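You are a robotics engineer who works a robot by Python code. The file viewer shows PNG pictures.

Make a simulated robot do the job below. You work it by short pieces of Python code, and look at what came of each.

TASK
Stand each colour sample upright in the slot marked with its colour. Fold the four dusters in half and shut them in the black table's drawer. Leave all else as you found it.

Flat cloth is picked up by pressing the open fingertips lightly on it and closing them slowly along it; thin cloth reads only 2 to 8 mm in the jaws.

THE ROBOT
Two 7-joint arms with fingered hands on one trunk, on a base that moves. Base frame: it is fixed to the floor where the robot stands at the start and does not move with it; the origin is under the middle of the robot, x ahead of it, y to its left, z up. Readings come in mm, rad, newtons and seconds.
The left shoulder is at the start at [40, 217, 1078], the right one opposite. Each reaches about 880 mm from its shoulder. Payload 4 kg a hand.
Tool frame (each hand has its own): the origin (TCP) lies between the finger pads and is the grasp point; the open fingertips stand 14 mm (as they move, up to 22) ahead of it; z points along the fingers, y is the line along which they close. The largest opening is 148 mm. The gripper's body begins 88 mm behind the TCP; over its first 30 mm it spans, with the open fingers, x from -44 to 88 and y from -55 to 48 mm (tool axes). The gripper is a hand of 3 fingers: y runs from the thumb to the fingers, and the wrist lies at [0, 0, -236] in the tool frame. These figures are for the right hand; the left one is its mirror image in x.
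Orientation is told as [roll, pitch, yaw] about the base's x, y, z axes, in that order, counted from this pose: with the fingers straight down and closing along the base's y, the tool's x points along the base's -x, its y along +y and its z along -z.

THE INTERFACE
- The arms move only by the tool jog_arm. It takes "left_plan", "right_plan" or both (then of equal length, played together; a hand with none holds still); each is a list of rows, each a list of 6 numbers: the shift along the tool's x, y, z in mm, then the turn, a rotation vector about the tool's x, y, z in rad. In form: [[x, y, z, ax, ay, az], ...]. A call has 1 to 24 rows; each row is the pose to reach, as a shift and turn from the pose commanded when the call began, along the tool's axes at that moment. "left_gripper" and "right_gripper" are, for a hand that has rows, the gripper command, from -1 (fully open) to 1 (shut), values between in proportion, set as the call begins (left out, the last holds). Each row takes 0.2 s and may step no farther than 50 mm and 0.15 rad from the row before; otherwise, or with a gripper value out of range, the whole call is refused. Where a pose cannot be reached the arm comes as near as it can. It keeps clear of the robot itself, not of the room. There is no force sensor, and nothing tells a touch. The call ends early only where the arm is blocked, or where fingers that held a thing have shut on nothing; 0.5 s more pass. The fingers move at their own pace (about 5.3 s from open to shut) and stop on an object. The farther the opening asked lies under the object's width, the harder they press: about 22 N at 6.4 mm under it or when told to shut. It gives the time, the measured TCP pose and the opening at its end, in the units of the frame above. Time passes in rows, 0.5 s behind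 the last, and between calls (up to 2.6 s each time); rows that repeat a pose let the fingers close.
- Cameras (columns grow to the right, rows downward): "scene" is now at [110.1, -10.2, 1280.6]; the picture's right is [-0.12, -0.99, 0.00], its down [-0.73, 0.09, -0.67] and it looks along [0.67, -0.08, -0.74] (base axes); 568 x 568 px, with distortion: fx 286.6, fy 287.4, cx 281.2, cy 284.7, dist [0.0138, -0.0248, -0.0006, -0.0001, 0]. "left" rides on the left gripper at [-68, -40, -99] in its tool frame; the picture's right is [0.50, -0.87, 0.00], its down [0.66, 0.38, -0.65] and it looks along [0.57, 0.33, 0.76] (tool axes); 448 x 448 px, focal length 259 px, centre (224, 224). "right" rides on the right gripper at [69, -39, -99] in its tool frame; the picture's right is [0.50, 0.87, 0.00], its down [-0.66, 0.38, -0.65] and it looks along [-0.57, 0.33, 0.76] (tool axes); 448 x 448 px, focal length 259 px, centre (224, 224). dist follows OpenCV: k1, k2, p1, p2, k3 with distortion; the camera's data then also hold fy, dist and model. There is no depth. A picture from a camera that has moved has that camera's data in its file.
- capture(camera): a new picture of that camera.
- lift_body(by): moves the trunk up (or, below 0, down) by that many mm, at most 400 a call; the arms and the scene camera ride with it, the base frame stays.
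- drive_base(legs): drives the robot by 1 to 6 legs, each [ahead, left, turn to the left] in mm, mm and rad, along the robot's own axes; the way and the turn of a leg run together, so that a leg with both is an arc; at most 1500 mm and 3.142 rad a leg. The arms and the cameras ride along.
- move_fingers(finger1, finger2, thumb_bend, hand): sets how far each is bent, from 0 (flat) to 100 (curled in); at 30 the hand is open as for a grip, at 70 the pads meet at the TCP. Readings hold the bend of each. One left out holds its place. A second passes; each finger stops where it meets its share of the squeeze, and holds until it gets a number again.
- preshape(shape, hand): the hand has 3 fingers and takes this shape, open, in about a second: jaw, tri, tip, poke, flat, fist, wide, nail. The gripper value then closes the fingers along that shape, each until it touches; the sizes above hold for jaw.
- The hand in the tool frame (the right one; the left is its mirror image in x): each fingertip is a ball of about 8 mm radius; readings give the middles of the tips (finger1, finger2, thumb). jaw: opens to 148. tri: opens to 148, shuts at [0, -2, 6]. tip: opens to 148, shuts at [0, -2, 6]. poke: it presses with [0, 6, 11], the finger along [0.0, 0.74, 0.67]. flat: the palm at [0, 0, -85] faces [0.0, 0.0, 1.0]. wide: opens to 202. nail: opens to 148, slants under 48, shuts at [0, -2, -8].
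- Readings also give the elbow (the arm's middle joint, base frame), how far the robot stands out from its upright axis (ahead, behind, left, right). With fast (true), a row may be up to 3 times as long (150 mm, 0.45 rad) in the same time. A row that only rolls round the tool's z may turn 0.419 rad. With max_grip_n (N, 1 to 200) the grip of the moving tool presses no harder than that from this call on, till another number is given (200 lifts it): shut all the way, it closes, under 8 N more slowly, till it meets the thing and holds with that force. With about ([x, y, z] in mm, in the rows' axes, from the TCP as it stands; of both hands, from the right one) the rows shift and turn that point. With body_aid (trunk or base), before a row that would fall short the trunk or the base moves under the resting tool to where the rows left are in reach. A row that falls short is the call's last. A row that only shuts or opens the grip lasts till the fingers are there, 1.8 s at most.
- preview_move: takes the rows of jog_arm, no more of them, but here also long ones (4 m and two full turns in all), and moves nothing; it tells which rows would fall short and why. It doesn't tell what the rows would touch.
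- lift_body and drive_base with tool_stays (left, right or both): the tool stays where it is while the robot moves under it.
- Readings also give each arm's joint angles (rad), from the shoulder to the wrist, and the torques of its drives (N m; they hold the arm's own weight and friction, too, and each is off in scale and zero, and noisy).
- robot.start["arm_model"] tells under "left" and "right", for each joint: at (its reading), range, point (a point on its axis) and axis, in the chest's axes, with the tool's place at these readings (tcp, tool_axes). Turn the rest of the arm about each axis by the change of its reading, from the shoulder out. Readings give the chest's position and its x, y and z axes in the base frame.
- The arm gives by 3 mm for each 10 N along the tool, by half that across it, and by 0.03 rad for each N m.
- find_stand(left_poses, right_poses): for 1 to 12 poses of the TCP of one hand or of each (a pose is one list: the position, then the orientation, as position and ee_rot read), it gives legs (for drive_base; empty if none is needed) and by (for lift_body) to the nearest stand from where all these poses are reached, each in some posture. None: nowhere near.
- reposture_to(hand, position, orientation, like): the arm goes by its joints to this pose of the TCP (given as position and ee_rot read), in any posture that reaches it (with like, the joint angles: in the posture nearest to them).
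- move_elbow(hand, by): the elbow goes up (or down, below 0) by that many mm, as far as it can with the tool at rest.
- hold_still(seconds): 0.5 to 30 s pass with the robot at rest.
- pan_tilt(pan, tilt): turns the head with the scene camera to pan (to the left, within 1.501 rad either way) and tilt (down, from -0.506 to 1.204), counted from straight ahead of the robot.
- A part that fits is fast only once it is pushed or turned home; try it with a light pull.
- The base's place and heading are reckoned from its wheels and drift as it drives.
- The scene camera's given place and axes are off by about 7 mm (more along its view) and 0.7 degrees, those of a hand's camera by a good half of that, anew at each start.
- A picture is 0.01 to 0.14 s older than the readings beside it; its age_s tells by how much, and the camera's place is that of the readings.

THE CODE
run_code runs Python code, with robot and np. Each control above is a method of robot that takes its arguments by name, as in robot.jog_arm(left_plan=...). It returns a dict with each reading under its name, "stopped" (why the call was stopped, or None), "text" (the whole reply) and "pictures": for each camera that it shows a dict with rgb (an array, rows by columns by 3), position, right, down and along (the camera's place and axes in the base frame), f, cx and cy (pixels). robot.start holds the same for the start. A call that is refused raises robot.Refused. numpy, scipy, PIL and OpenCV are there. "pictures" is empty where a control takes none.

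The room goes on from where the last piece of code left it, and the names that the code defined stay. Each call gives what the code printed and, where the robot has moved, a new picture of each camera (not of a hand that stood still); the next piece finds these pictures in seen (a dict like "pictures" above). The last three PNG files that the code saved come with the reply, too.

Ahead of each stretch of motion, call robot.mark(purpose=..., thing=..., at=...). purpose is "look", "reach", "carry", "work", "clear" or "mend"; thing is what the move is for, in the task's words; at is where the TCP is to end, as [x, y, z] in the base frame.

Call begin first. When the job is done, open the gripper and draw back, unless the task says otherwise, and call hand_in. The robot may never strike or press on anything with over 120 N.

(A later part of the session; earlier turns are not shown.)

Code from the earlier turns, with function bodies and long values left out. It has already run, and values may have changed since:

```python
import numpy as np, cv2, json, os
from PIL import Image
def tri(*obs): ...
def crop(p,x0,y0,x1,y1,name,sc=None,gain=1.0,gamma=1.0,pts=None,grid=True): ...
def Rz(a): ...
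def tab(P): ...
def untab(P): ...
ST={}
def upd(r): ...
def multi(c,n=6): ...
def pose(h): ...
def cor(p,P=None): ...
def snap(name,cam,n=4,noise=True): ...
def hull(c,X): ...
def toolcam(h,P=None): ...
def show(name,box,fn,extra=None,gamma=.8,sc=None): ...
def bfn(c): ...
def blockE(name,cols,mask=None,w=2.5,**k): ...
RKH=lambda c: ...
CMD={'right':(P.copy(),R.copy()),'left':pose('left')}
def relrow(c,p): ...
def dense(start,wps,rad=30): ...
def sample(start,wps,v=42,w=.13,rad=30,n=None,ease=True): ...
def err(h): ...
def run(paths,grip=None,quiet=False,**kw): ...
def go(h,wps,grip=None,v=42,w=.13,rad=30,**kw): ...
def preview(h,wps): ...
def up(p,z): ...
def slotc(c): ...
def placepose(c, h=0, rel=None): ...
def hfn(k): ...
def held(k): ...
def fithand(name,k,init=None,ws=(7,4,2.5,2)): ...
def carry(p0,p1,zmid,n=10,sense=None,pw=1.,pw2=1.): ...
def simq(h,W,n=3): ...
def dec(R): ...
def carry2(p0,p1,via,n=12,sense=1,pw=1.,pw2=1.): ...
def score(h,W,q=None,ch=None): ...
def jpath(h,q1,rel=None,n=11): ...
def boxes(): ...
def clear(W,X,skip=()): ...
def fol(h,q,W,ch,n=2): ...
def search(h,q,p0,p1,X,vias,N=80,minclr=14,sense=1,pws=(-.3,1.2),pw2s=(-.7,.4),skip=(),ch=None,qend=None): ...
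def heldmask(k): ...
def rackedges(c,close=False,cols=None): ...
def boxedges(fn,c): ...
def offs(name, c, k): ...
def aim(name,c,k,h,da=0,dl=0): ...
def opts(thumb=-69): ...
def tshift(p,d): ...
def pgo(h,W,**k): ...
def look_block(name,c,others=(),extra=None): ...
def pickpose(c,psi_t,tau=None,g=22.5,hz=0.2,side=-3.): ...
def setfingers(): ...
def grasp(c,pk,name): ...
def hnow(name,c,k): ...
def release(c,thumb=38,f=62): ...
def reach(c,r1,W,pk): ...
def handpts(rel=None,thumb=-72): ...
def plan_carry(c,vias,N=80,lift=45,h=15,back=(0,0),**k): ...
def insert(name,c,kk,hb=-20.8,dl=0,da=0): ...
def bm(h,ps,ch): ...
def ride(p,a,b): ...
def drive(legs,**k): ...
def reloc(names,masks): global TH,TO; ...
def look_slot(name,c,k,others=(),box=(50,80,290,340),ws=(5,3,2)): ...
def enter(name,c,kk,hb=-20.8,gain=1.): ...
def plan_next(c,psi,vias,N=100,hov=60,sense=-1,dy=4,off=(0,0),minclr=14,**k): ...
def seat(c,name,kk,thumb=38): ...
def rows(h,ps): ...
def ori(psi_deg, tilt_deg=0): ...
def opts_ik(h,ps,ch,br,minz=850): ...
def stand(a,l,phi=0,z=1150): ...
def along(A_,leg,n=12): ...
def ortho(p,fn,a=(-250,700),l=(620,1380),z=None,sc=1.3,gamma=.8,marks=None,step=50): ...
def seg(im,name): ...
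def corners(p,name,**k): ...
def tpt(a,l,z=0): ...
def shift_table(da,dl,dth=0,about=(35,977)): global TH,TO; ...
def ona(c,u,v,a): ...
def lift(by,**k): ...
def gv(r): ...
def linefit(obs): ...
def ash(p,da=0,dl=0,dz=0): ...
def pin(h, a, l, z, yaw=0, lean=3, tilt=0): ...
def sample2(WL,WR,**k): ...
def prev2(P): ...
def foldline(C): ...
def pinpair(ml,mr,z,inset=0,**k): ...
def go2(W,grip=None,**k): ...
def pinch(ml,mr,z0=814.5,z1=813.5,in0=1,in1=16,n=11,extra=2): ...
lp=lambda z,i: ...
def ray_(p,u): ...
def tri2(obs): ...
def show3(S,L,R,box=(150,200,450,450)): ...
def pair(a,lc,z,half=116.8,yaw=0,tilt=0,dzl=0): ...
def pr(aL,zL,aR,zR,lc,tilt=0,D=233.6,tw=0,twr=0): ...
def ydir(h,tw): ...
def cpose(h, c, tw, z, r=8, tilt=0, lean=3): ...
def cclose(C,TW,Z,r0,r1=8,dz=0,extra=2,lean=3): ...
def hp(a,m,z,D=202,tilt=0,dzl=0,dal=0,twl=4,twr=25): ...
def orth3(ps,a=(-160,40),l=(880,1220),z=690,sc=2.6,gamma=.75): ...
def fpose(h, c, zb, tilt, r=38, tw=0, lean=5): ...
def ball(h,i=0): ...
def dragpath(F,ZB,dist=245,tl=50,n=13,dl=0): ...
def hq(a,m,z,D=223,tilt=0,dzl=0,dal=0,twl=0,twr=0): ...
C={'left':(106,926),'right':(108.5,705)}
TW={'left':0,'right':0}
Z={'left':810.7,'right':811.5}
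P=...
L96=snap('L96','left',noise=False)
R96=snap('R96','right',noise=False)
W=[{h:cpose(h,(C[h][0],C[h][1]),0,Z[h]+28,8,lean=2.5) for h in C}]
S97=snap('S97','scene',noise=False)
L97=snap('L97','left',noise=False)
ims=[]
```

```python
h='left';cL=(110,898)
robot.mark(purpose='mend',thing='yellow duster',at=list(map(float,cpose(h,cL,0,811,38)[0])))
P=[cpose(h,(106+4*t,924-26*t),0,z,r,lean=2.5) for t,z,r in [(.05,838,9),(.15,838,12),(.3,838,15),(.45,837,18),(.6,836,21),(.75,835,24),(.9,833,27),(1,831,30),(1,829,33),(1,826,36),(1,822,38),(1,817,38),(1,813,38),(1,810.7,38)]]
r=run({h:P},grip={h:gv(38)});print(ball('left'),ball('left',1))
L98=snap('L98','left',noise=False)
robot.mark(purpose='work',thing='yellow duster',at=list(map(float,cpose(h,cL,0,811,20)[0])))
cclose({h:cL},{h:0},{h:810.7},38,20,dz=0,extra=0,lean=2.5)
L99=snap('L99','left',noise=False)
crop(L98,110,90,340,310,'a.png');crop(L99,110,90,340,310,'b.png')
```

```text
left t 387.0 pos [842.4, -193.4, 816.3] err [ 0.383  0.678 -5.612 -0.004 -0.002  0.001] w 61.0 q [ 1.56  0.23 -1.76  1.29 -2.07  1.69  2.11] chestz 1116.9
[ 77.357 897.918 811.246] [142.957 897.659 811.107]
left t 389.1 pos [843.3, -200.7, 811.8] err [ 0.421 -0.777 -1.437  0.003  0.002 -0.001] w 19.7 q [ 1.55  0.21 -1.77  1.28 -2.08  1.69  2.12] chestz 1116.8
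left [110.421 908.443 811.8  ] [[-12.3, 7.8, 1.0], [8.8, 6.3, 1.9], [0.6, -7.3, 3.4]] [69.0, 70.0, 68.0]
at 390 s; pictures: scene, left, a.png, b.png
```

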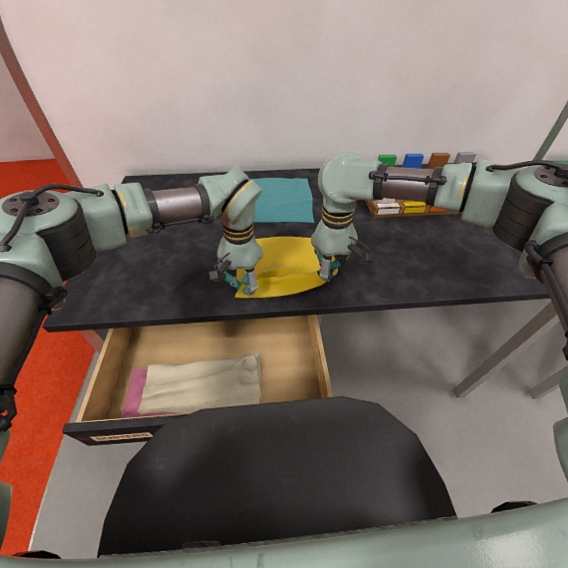

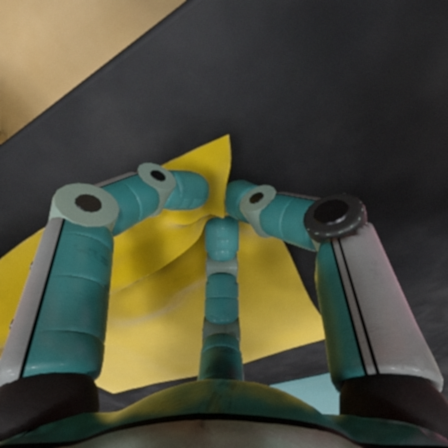

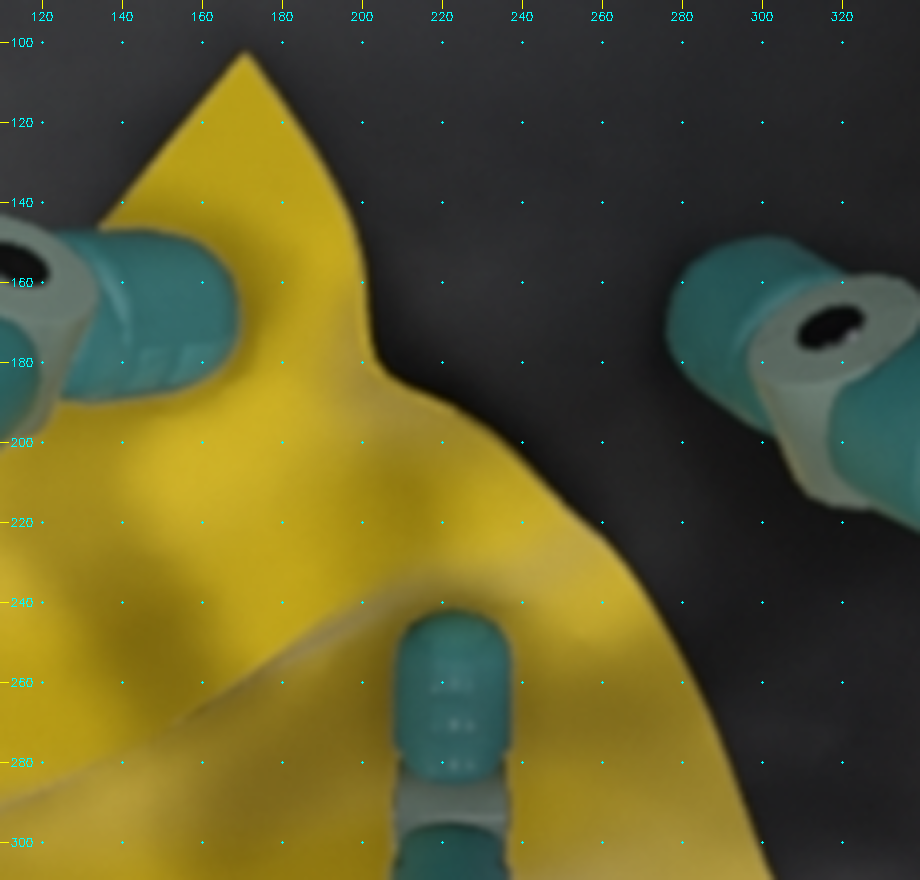

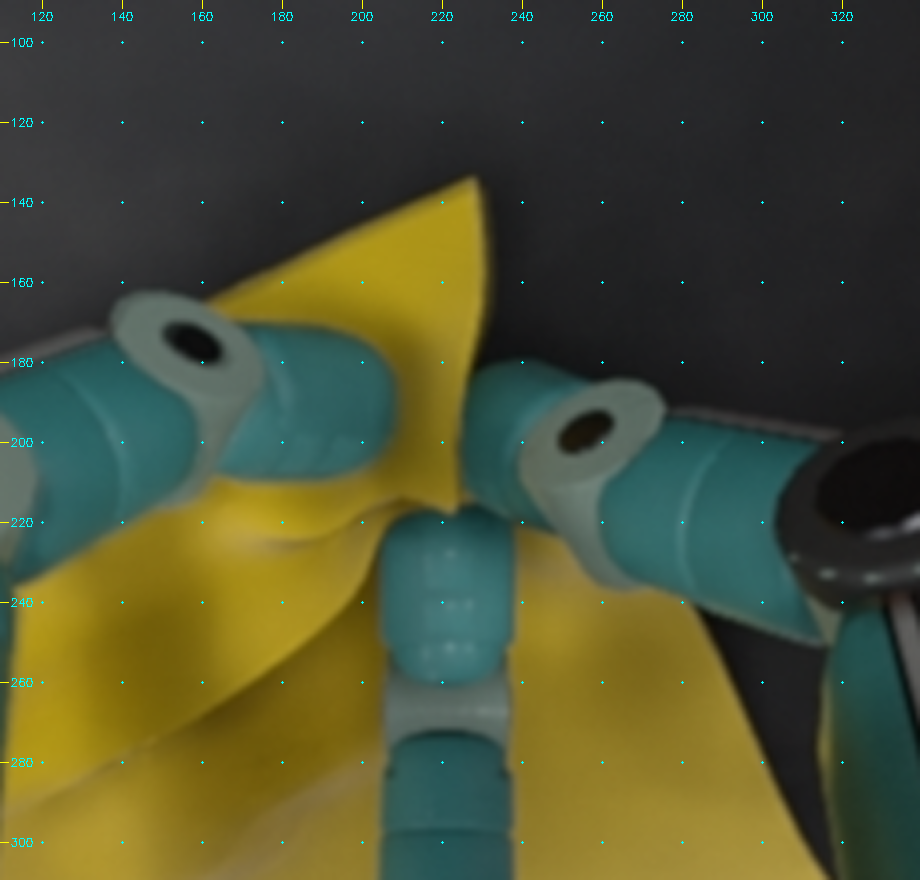

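```python
r=upd(robot.move_fingers(finger1=78,finger2=78,thumb_bend=65,hand='left'));print(ST['left_fingertips'],ST['left_bend'],ST['left_grip_width'])
robot.mark(purpose='carry',thing='yellow duster',at=list(map(float,cpose('left',(110,899),0,838)[0])))
r=go('left',[cpose('left',(110,899),0,838,14,lean=2.5)],v=10)
S100=snap('S100','scene',noise=False);L100=snap('L100','left',noise=False)
print(ST['left_fingertips'],ST['right_fingertips'])
crop(S100,190,220,380,320,'a.png');crop(L100,110,90,340,310,'b.png')
```

```text
[[-11.1, 2.2, 3.5], [4.4, -0.9, 0.2], [-0.6, -15.5, 6.8]] [70.0, 73.0, 67.0] 6.0
left t 392.5 pos [843.5, -204.0, 837.2] err [ 0.233  0.602  0.274 -0.002  0.002 -0.001] w 6.7 q [ 1.6   0.22 -1.76  1.29 -2.05  1.73  2.11] chestz 1116.8
[[-10.7, 1.2, 2.4], [5.2, -1.9, -0.7], [-0.3, -17.3, 6.1]] [[7.5, 2.3, -2.0], [-5.7, 0.2, -2.1], [0.2, 17.9, -5.8]]
at 392 s; pictures: scene, left, a.png, b.png
```

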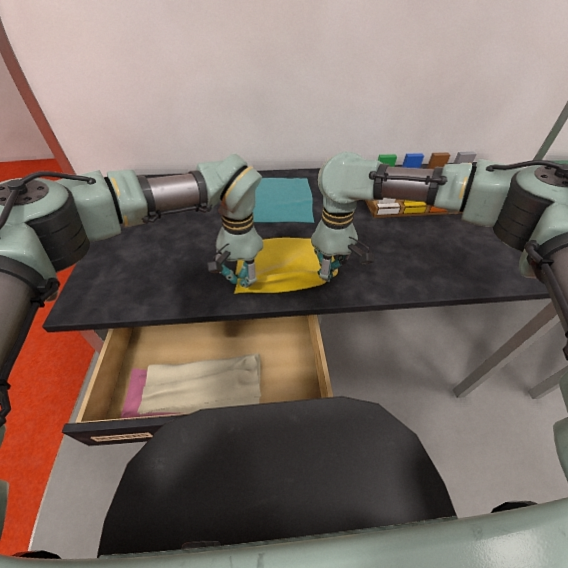

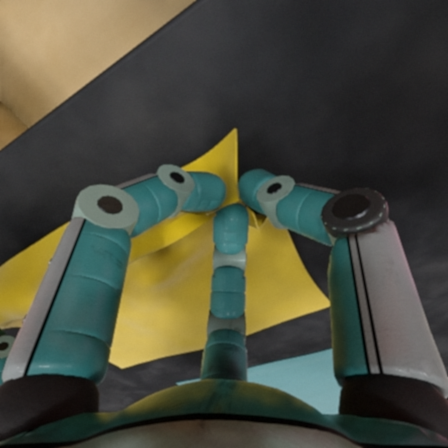

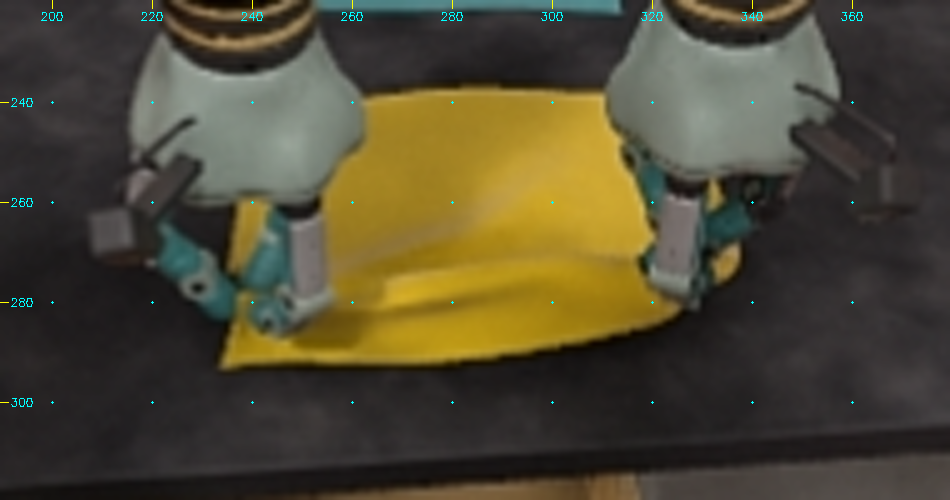

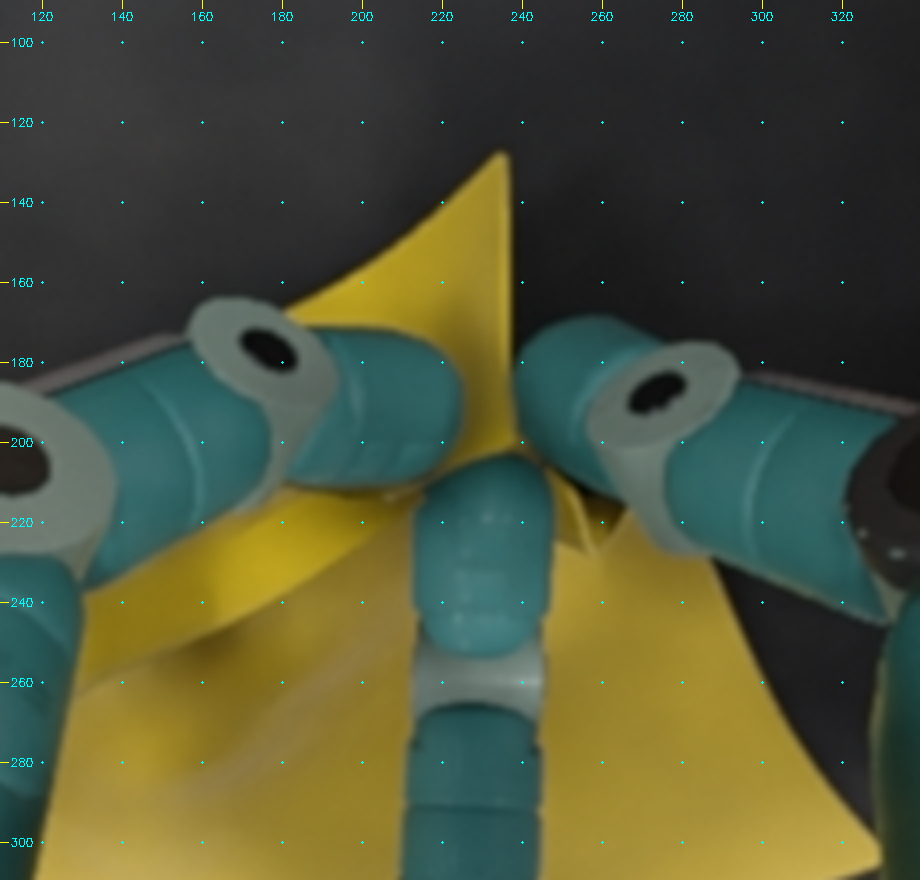

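```python
m2=950;D2=206
W=[hq(95,805,900,200),hq(70,815,1005,D2),hq(10,880,1025,D2),hq(-70,935,1005,D2,tilt=-6),hq(-135,m2,935,D2,tilt=-12)]
Wf=[hq(-150,m2,893,D2,tilt=-12),hq(-85,m2,878,D2,tilt=-4),hq(-45,m2,830,D2,tilt=10),hq(-18,m2,772,D2,tilt=22),hq(-60,m2,765,D2,tilt=-5),hq(-100,m2,755,D2,tilt=-30),hq(-70,m2,716,D2,tilt=-5)]
P=sample2([w['left'] for w in W+Wf],[w['right'] for w in W+Wf],v=30,rad=10)
print(len(P['left']),prev2(P))
for h in P: print(h,score(h,P[h]))
robot.mark(purpose='carry',thing='yellow duster',at=list(map(float,W[-1]['left'][0])))
r=go2(W,v=30,rad=35)
S101=snap('S101','scene',noise=False);L101=snap('L101','left',noise=False);R101=snap('R101','right',noise=False)
show3(S101,L101,R101,box=(100,290,340,440))
print(ST['left_fingertips'],ST['right_fingertips'])
```

```text
34 True
left {'err': np.float64(0.1), 'q2max': np.float64(0.82), 'marg': np.float64(0.11), 'q6': (np.float64(1.56), np.float64(2.05)), 'end': array([ 1.37,  0.72, -1.88,  2.  , -2.29,  1.56,  2.44]), 'elbz': 1050}
right {'err': np.float64(0.1), 'q2max': np.float64(0.48), 'marg': np.float64(0.23), 'q6': (np.float64(-1.93), np.float64(-1.41)), 'end': array([ 1.48,  0.17, -2.01,  1.77,  1.87, -1.41,  0.46]), 'elbz': 1068}
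STOPPED: stopped in row 11 (right hand): the held thing left the tool; the commanded pose is now the measured one
time: 395.2
left_position: [716.6, -125.9, 1018.8]
left_ee_rot: [-0.052, -0.028, -3.025]
left_grip_width: 6.7
left_shape: fingers
left_bend: [70.0, 73.0, 65.0]
left_fingertips: [[-10.7, 1.2, 2.4], [5.2, -1.9, -0.7], [-0.3, -17.3, 6.1]]
left_joint angles: [1.965, 0.56, -1.669, 1.838, -1.89, 2.028, 2.155]
left_joint torques: [21.06, -1.09, 8.14, -1.89, 0.02, 0.26, -0.09]
left_elbow: [578.0, 103.0, 1240.0]
right_position: [740.9, -337.0, 1018.8]
right_ee_rot: [-0.054, 0.019, 0.12]
right_grip_width: 0.0
right_shape: jaw
right_bend: [68.0, 68.0, 70.0]
right_fingertips: [[9.4, 4.3, 8.4], [-10.0, 3.3, 8.8], [0.0, -2.6, 5.6]]
right_joint angles: [2.058, 0.368, -1.791, 1.766, 2.587, -1.829, 0.328]
right_joint torques: [17.72, 0.54, 6.06, -1.89, 0.02, -0.09, 0.22]
right_elbow: [675.0, -596.0, 1276.0]
left joints allow a turn about the tool's z of: [5.061, -0.873]
right joints allow a turn about the tool's z of: [3.316, -4.014]
trunk travel left (down, up): [-288.0, 218.0]
robot x, y, heading: [283.9, -321.0, 0.116]
stands out: [520.0, 280.0, 450.0, 380.0]
chest position: [291.3, -320.1, 1116.8]
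chest axes: [[0.9927, 0.1202, -0.005], [-0.1202, 0.9927, 0.0], [0.005, 0.0006, 1.0]]
head pan, tilt: [-0.098, 0.85]
stopped in row 11 (right hand): the held thing left the tool; the commanded pose is now the measured one
[[-10.7, 1.2, 2.4], [5.2, -1.9, -0.7], [-0.3, -17.3, 6.1]] [[9.4, 4.3, 8.4], [-10.0, 3.3, 8.8], [0.0, -2.6, 5.6]]
at 400 s; pictures: scene, right, left, a.png, b.png
```

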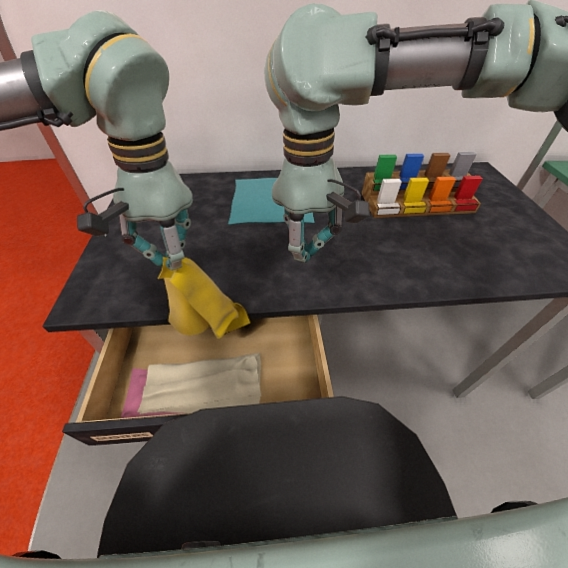

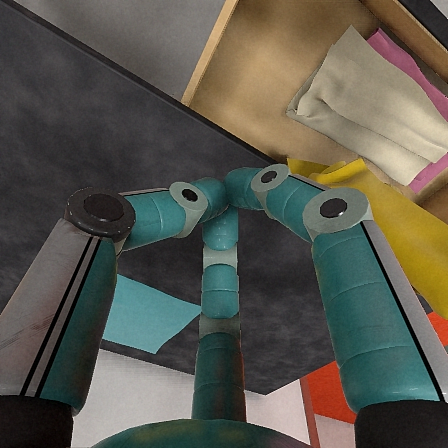

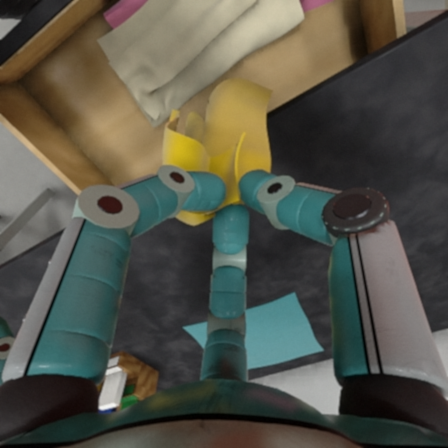

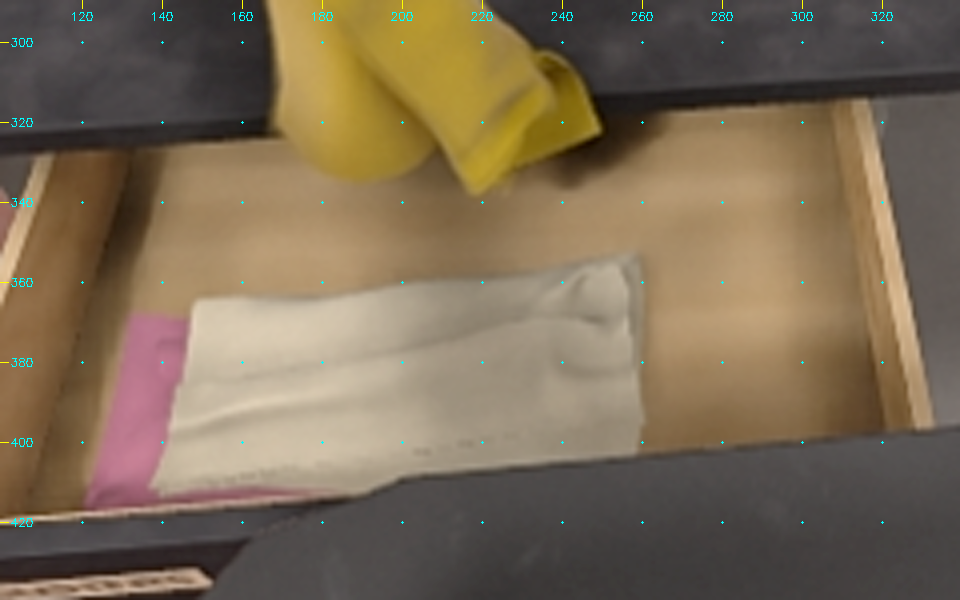

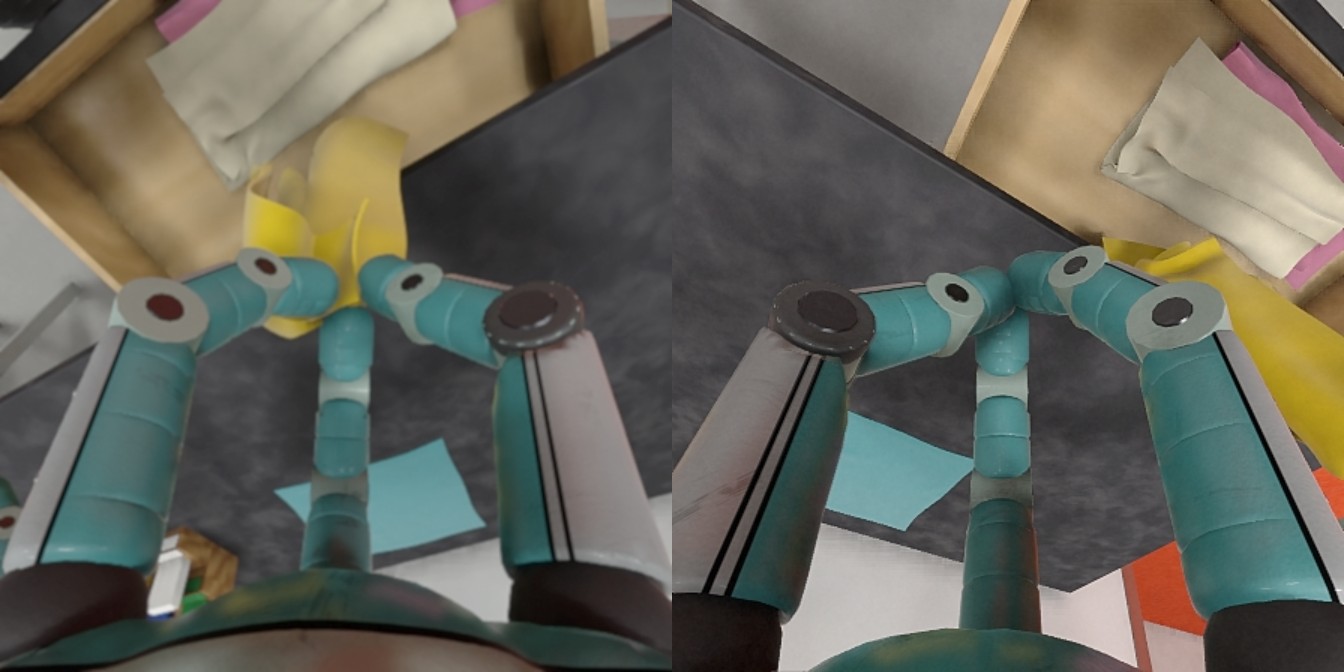

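```python
crop(multi('scene',8),145,245,265,345,'a.png',gamma=1.1)
crop(multi('left',8),140,60,300,240,'b.png',gamma=1.1)
crop(multi('right',8),270,130,448,320,'c.png',gamma=1.0)
print(tab(pose('left')[0]),tab(pose('right')[0]))
```

```text
[  -6.636  997.579 1018.8  ] [  -7.25   785.086 1018.8  ]
at 400 s; pictures: a.png, b.png, c.png
```

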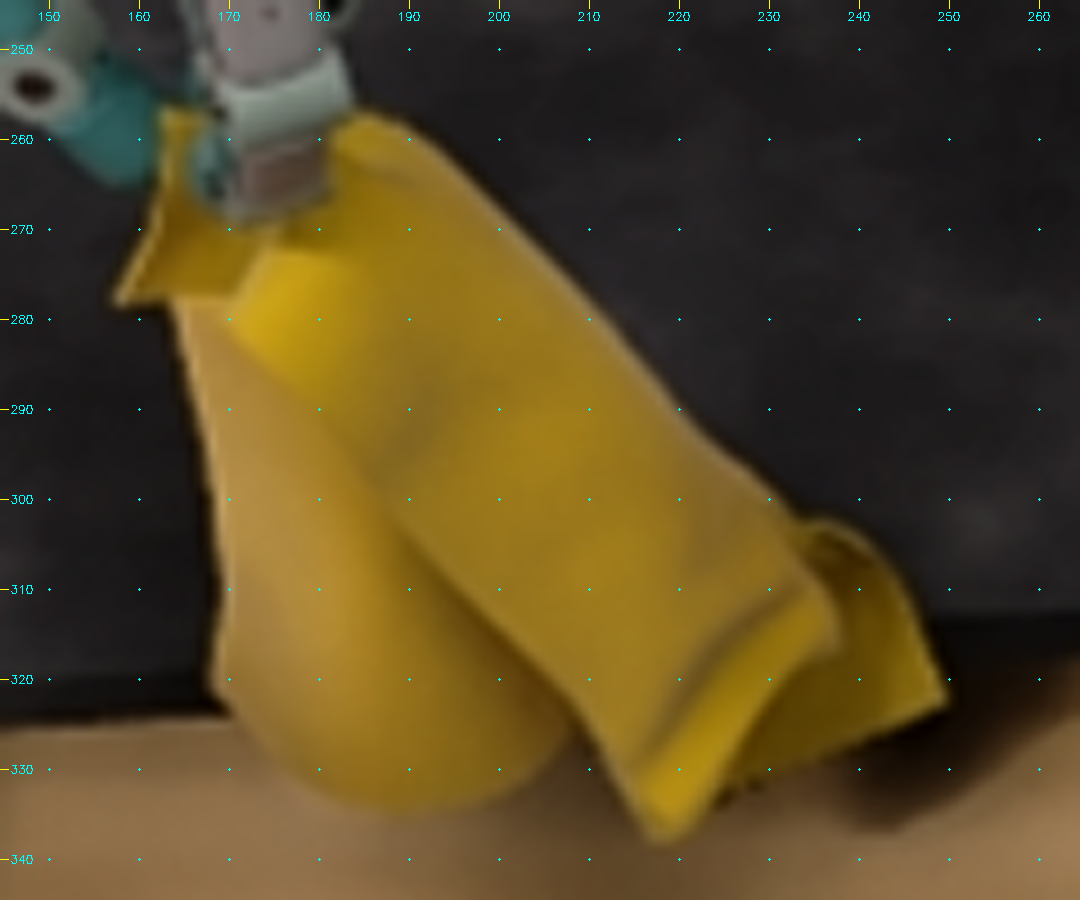

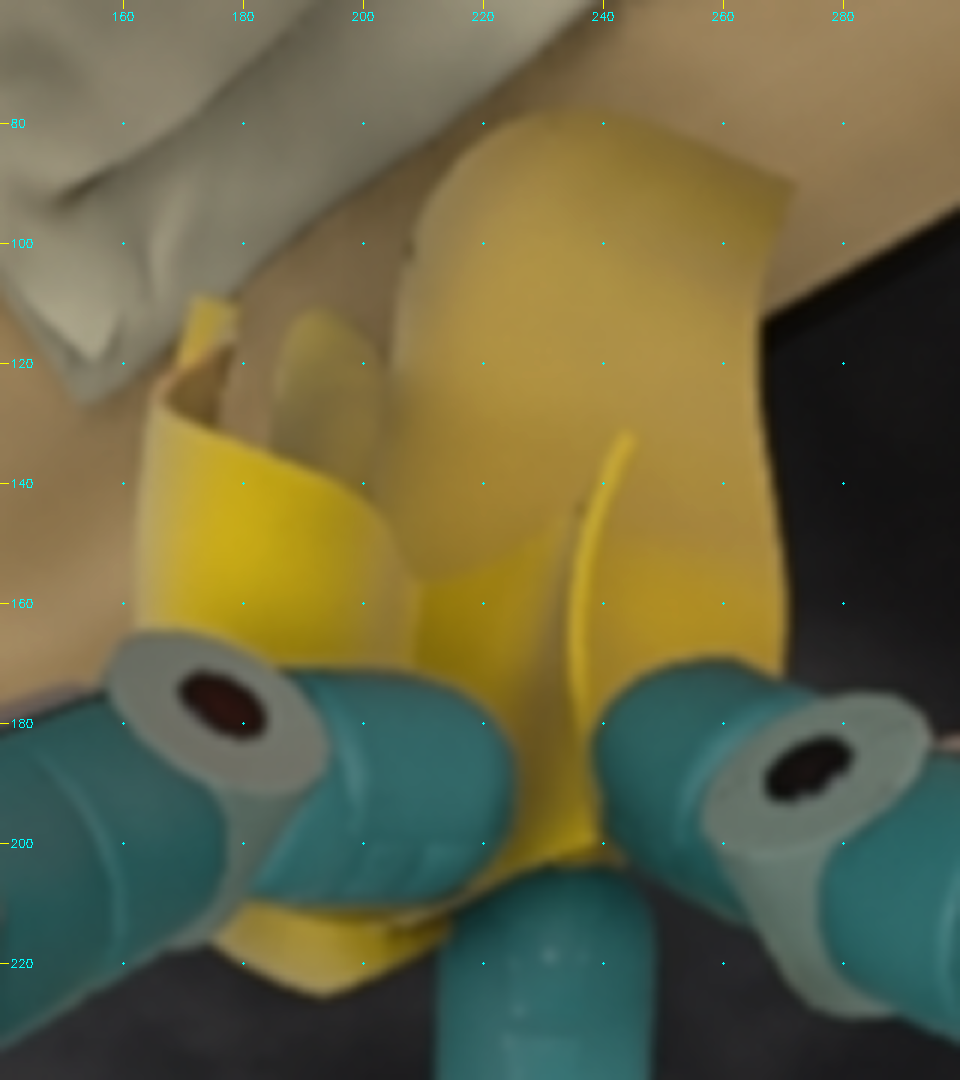

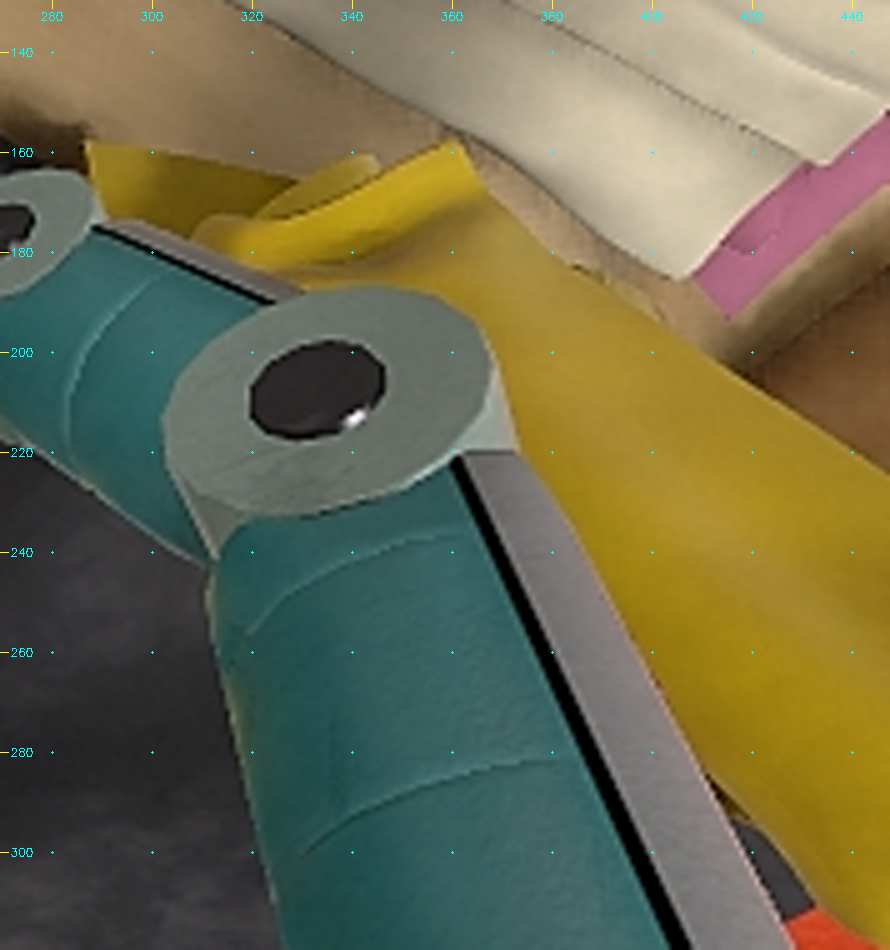

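```python
for n,o in (('NR',[(cor(S101),218,338),(cor(R101),361,158),(cor(L101),172,109)]),('FR',[(cor(S101),249.7,322.7),(cor(R101),287,158)]),('FL',[(cor(S101),168,321),(cor(L101),272,90)]),('NL',[(cor(S101),157.3,278),(cor(L101),244,131.5)]),('bend',[(cor(S101),237.5,316.5),(cor(R101),312,173)])):
    X,e=tri(*o);print(n,tab(X).round(),e)
```

```text
NR [-32. 956. 815.] [array([ 0.3, -0.7]), array([-0.6,  0.2]), array([-0.2, -2. ])]
FR [ 24. 894. 778.] [array([-0.2, -0.1]), array([-0.1, -0.4])]
FL [   4. 1057.  834.] [array([-0.1,  0. ]), array([-0.1,  0.1])]
NL [ -26. 1024.  991.] [array([-0.8,  0.7]), array([-1. ,  3.2])]
bend [ 12. 917. 821.] [array([0. , 0.1]), array([0. , 0.1])]
at 400 s; pictures: none, as the robot has not moved
```

```python
def rp(p,psi=180,tilt=62,yaw=0): return untab(p),Rz(np.radians(yaw))@ori(psi,tilt)
WL=[pin('left',0,985,1068,8,tilt=2),pin('left',130,900,1068,25,tilt=8)]
WR=[rp([0,775,985],tilt=25),rp([55,830,915])]
P={'left':sample(CMD['left'],WL,n=12,rad=30),'right':sample(CMD['right'],WR,n=12,rad=30)}
print(prev2(P))
for h in P: print(h,score(h,P[h]))
Q=P['right']+sample(WR[-1],[rp([130,850,882]),rp([120,770,960],psi=215,tilt=40),rp([60,740,1050],psi=262,tilt=5),rp([-140,840,930],psi=265,tilt=-12),rp([-18,840,770],psi=265,tilt=22),rp([-110,840,712],psi=265,tilt=-5)],v=25,rad=10)
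print(score('right',Q),prev2({'right':Q}))
```

```text
True
left {'err': np.float64(0.1), 'q2max': np.float64(0.55), 'marg': np.float64(0.5), 'q6': (np.float64(2.04), np.float64(2.09)), 'end': array([ 2.  ,  0.1 , -1.76,  1.05, -1.99,  2.08,  2.22]), 'elbz': 1245}
right {'err': np.float64(0.1), 'q2max': np.float64(0.45), 'marg': np.float64(0.2), 'q6': (np.float64(-2.13), np.float64(-1.66)), 'end': array([ 1.78,  0.13, -2.15,  2.26,  1.25, -2.13,  1.49]), 'elbz': 1177}
{'err': np.float64(0.1), 'q2max': np.float64(0.45), 'marg': np.float64(0.2), 'q6': (np.float64(-2.13), np.float64(-1.03)), 'end': array([ 1.64,  0.1 , -2.27,  1.94,  1.74, -1.03, -0.96]), 'elbz': 1124} True
at 400 s; pictures: scene
```

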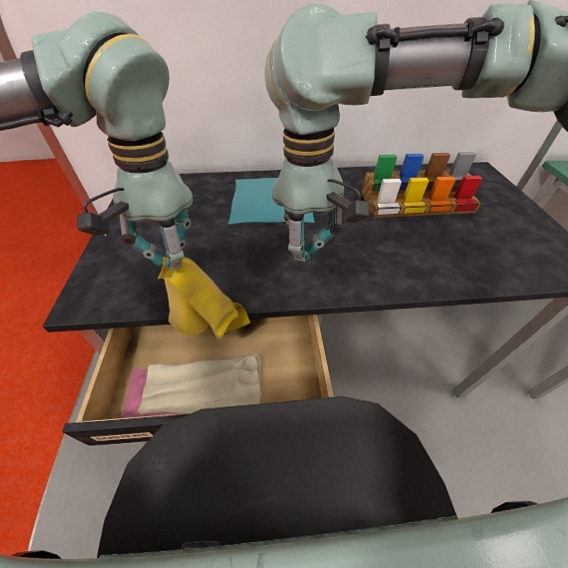

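```python
robot.mark(purpose='mend',thing='yellow duster',at=list(map(float,WR[-1][0])))
P={'left':sample(CMD['left'],WL,n=14,rad=25),'right':sample(CMD['right'],WR,n=14,rad=30)}
r=run(P,grip={'right':gv(28)})
S102=snap('S102','scene',noise=False);L102=snap('L102','left',noise=False);R102=snap('R102','right',noise=False)
crop(S102,210,160,370,320,'a.png');crop(R102,100,80,400,340,'b.png');crop(L102,130,60,310,250,'c.png')
```

```text
left t 402.8 pos [863.4, -207.0, 1068.2] err [-0.363 -0.009 -0.253  0.001  0.001  0.002] w 6.2 q [ 2.    0.11 -1.75  1.09 -1.99  2.08  2.24] chestz 1117.5
right t 402.8 pos [797.4, -285.4, 915.5] err [-0.399 -0.293 -0.315 -0.002  0.002 -0.001] w 39.8 q [ 1.79  0.12 -2.15  2.28  1.26 -2.15  1.51] chestz 1117.5
at 405 s; pictures: scene, right, left, a.png, b.png, c.png
```

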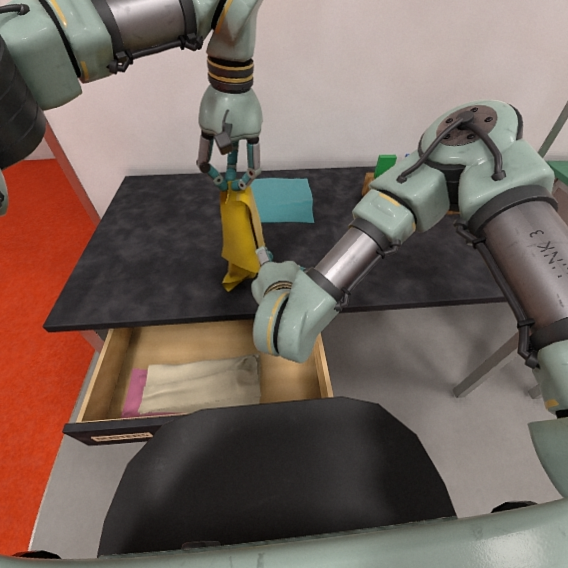

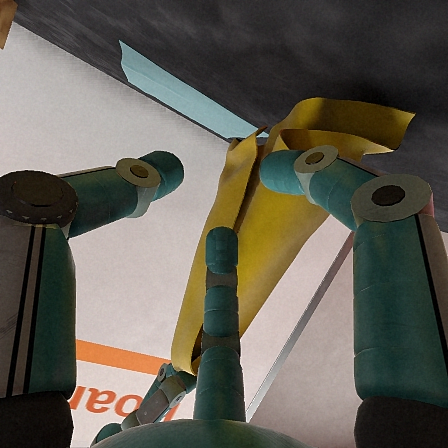

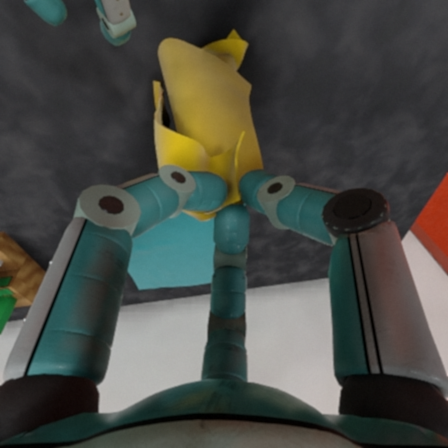

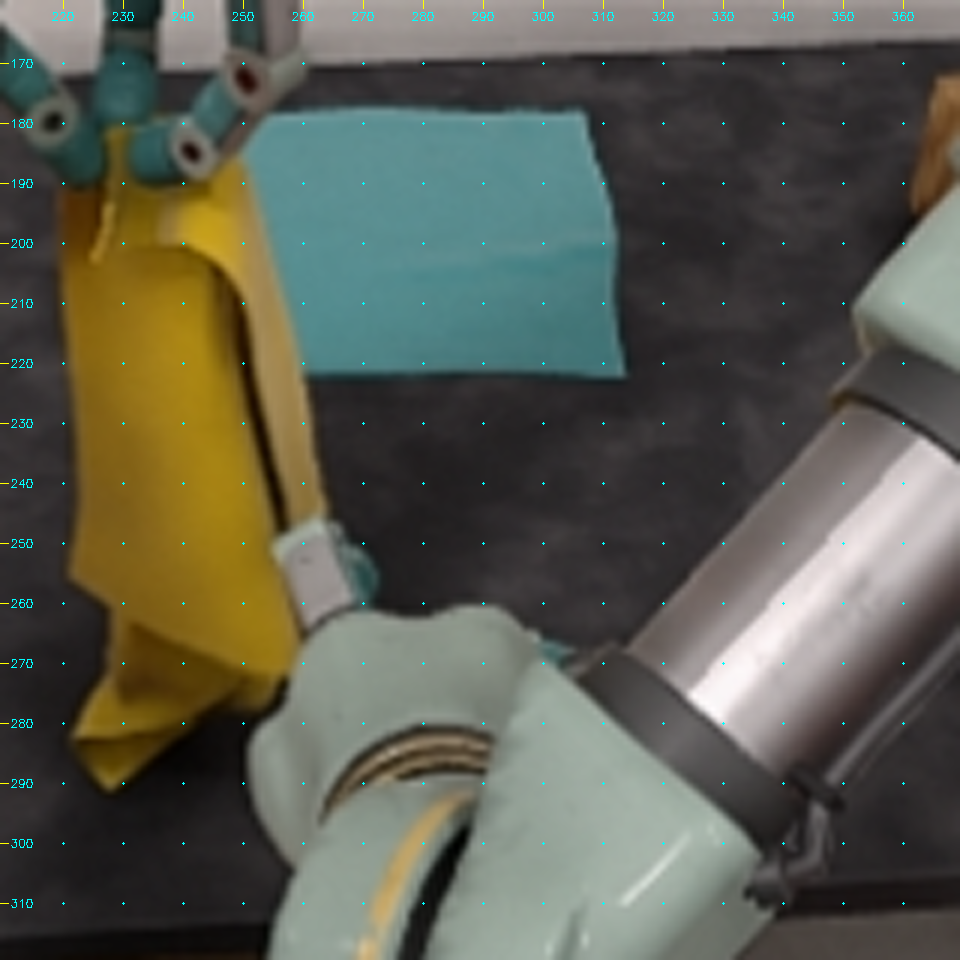

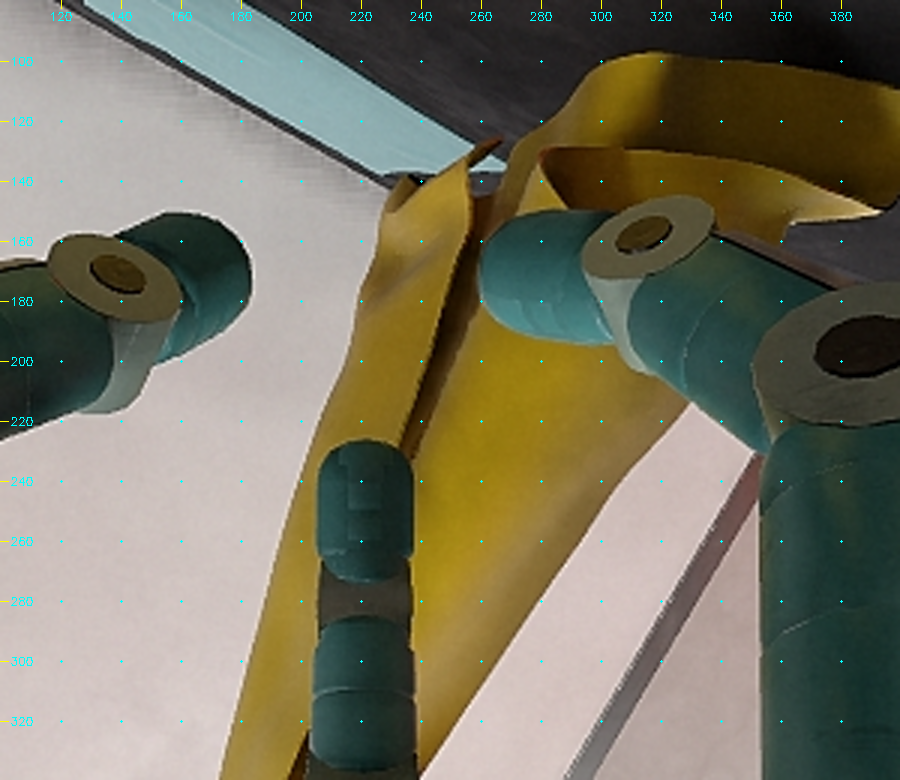

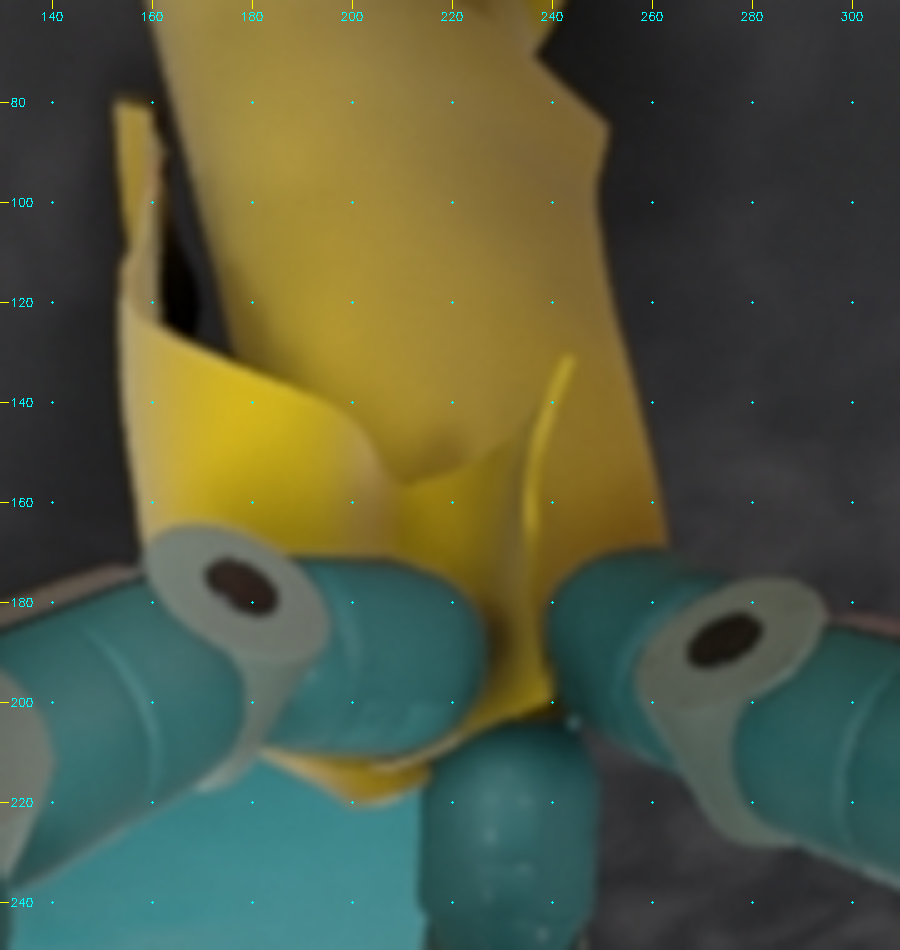

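```python
for n,o in (('NR',[(cor(R102),266.5,126),(cor(L102),160,81)]),('NRb',[(cor(R102),266.5,126),(cor(L102),153,80)]),('kink',[(cor(R102),256,147),(cor(L102),162,90)]),('nose',[(cor(R102),279,129),(cor(L102),166,39),(cor(S102),258,272)]),('FL',[(cor(R102),393,151),(cor(L102),251.5,85),(cor(S102),221,256)]),('FR',[(cor(R102),415,113),(cor(L102),233,29),(cor(S102),227.5,291)])):
    X,e=tri(*o);print(n,tab(X).round(),e)
crop(multi('right',8),205,100,315,200,'b.png',gamma=.7)
crop(multi('left',8),135,25,215,135,'c.png',gamma=.8)
print(ball('right'),ball('right',1),ball('right',2))
```

```text
NR [133. 858. 854.] [array([0.7, 0.2]), array([-0.4,  0.3])]
NRb [129. 854. 856.] [array([-3. , -0.6]), array([ 1.7, -1.3])]
kink [137. 860. 870.] [array([1.2, 0.3]), array([-0.8,  0.5])]
nose [101. 866. 859.] [array([13.7,  6.1]), array([-7.2,  7.2]), array([0.5, 0.7])]
FL [156. 964. 832.] [array([-34.4,  11.4]), array([ 2.3, -0.7]), array([-2.8, 10.8])]
FR [105. 945. 799.] [array([-0.7, -0.5]), array([-0.7, -0.5]), array([-0.5, -0.1])]
[ 48.732 844.792 890.435] [ 72.532 843.351 934.75 ] [ 60.83  801.322 911.807]
at 405 s; pictures: b.png, c.png
```

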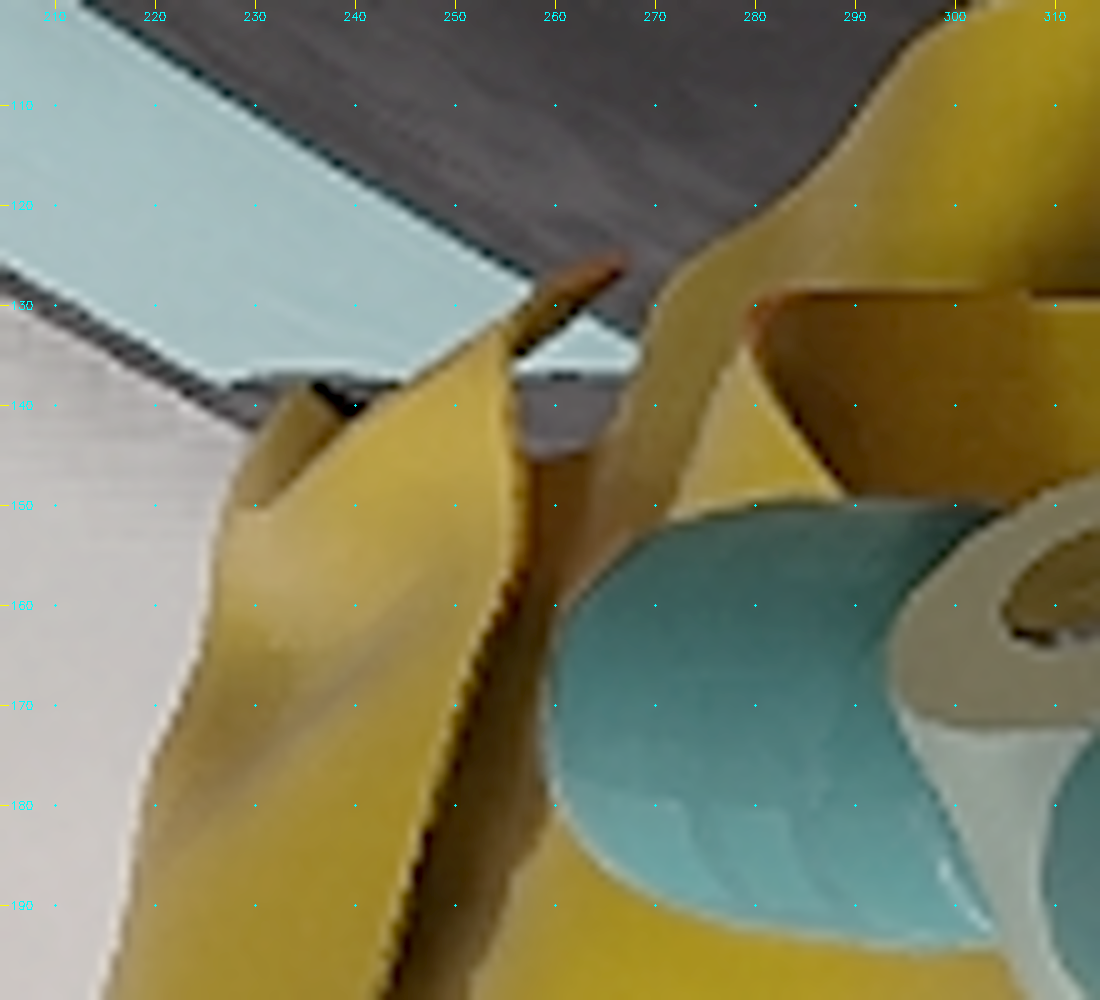

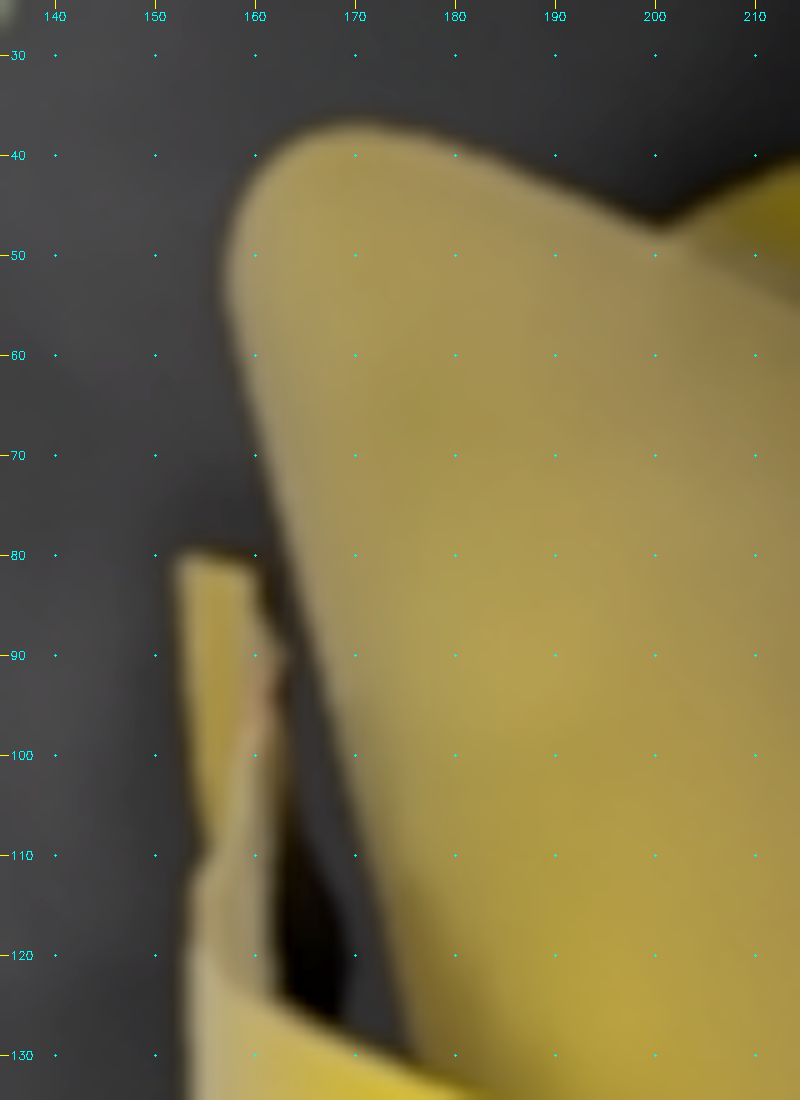

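```python
W=[rp([98,829,900]),rp([102,861,897])]
robot.mark(purpose='mend',thing='yellow duster',at=list(map(float,rp([152,861,887])[0])))
r=go('right',W,v=13,rad=8)
S103=snap('S103','scene',noise=False);L103=snap('L103','left',noise=False);R103=snap('R103','right',noise=False)
crop(R103,130,80,350,300,'b.png',gamma=.7);crop(L103,110,0,270,180,'c.png',gamma=.8)
print(ball('right'),ball('right',1),ball('right',2))
```

```text
right t 406.7 pos [840.1, -249.2, 896.7] err [ 0.472 -0.348 -0.249  0.     0.003 -0.002] w 39.8 q [ 1.72  0.09 -2.12  2.05  1.13 -1.96  1.29] chestz 1117.5
[ 95.38  875.699 871.612] [119.221 874.306 915.907] [107.432 832.251 893.055]
at 407 s; pictures: scene, right, b.png, c.png
```

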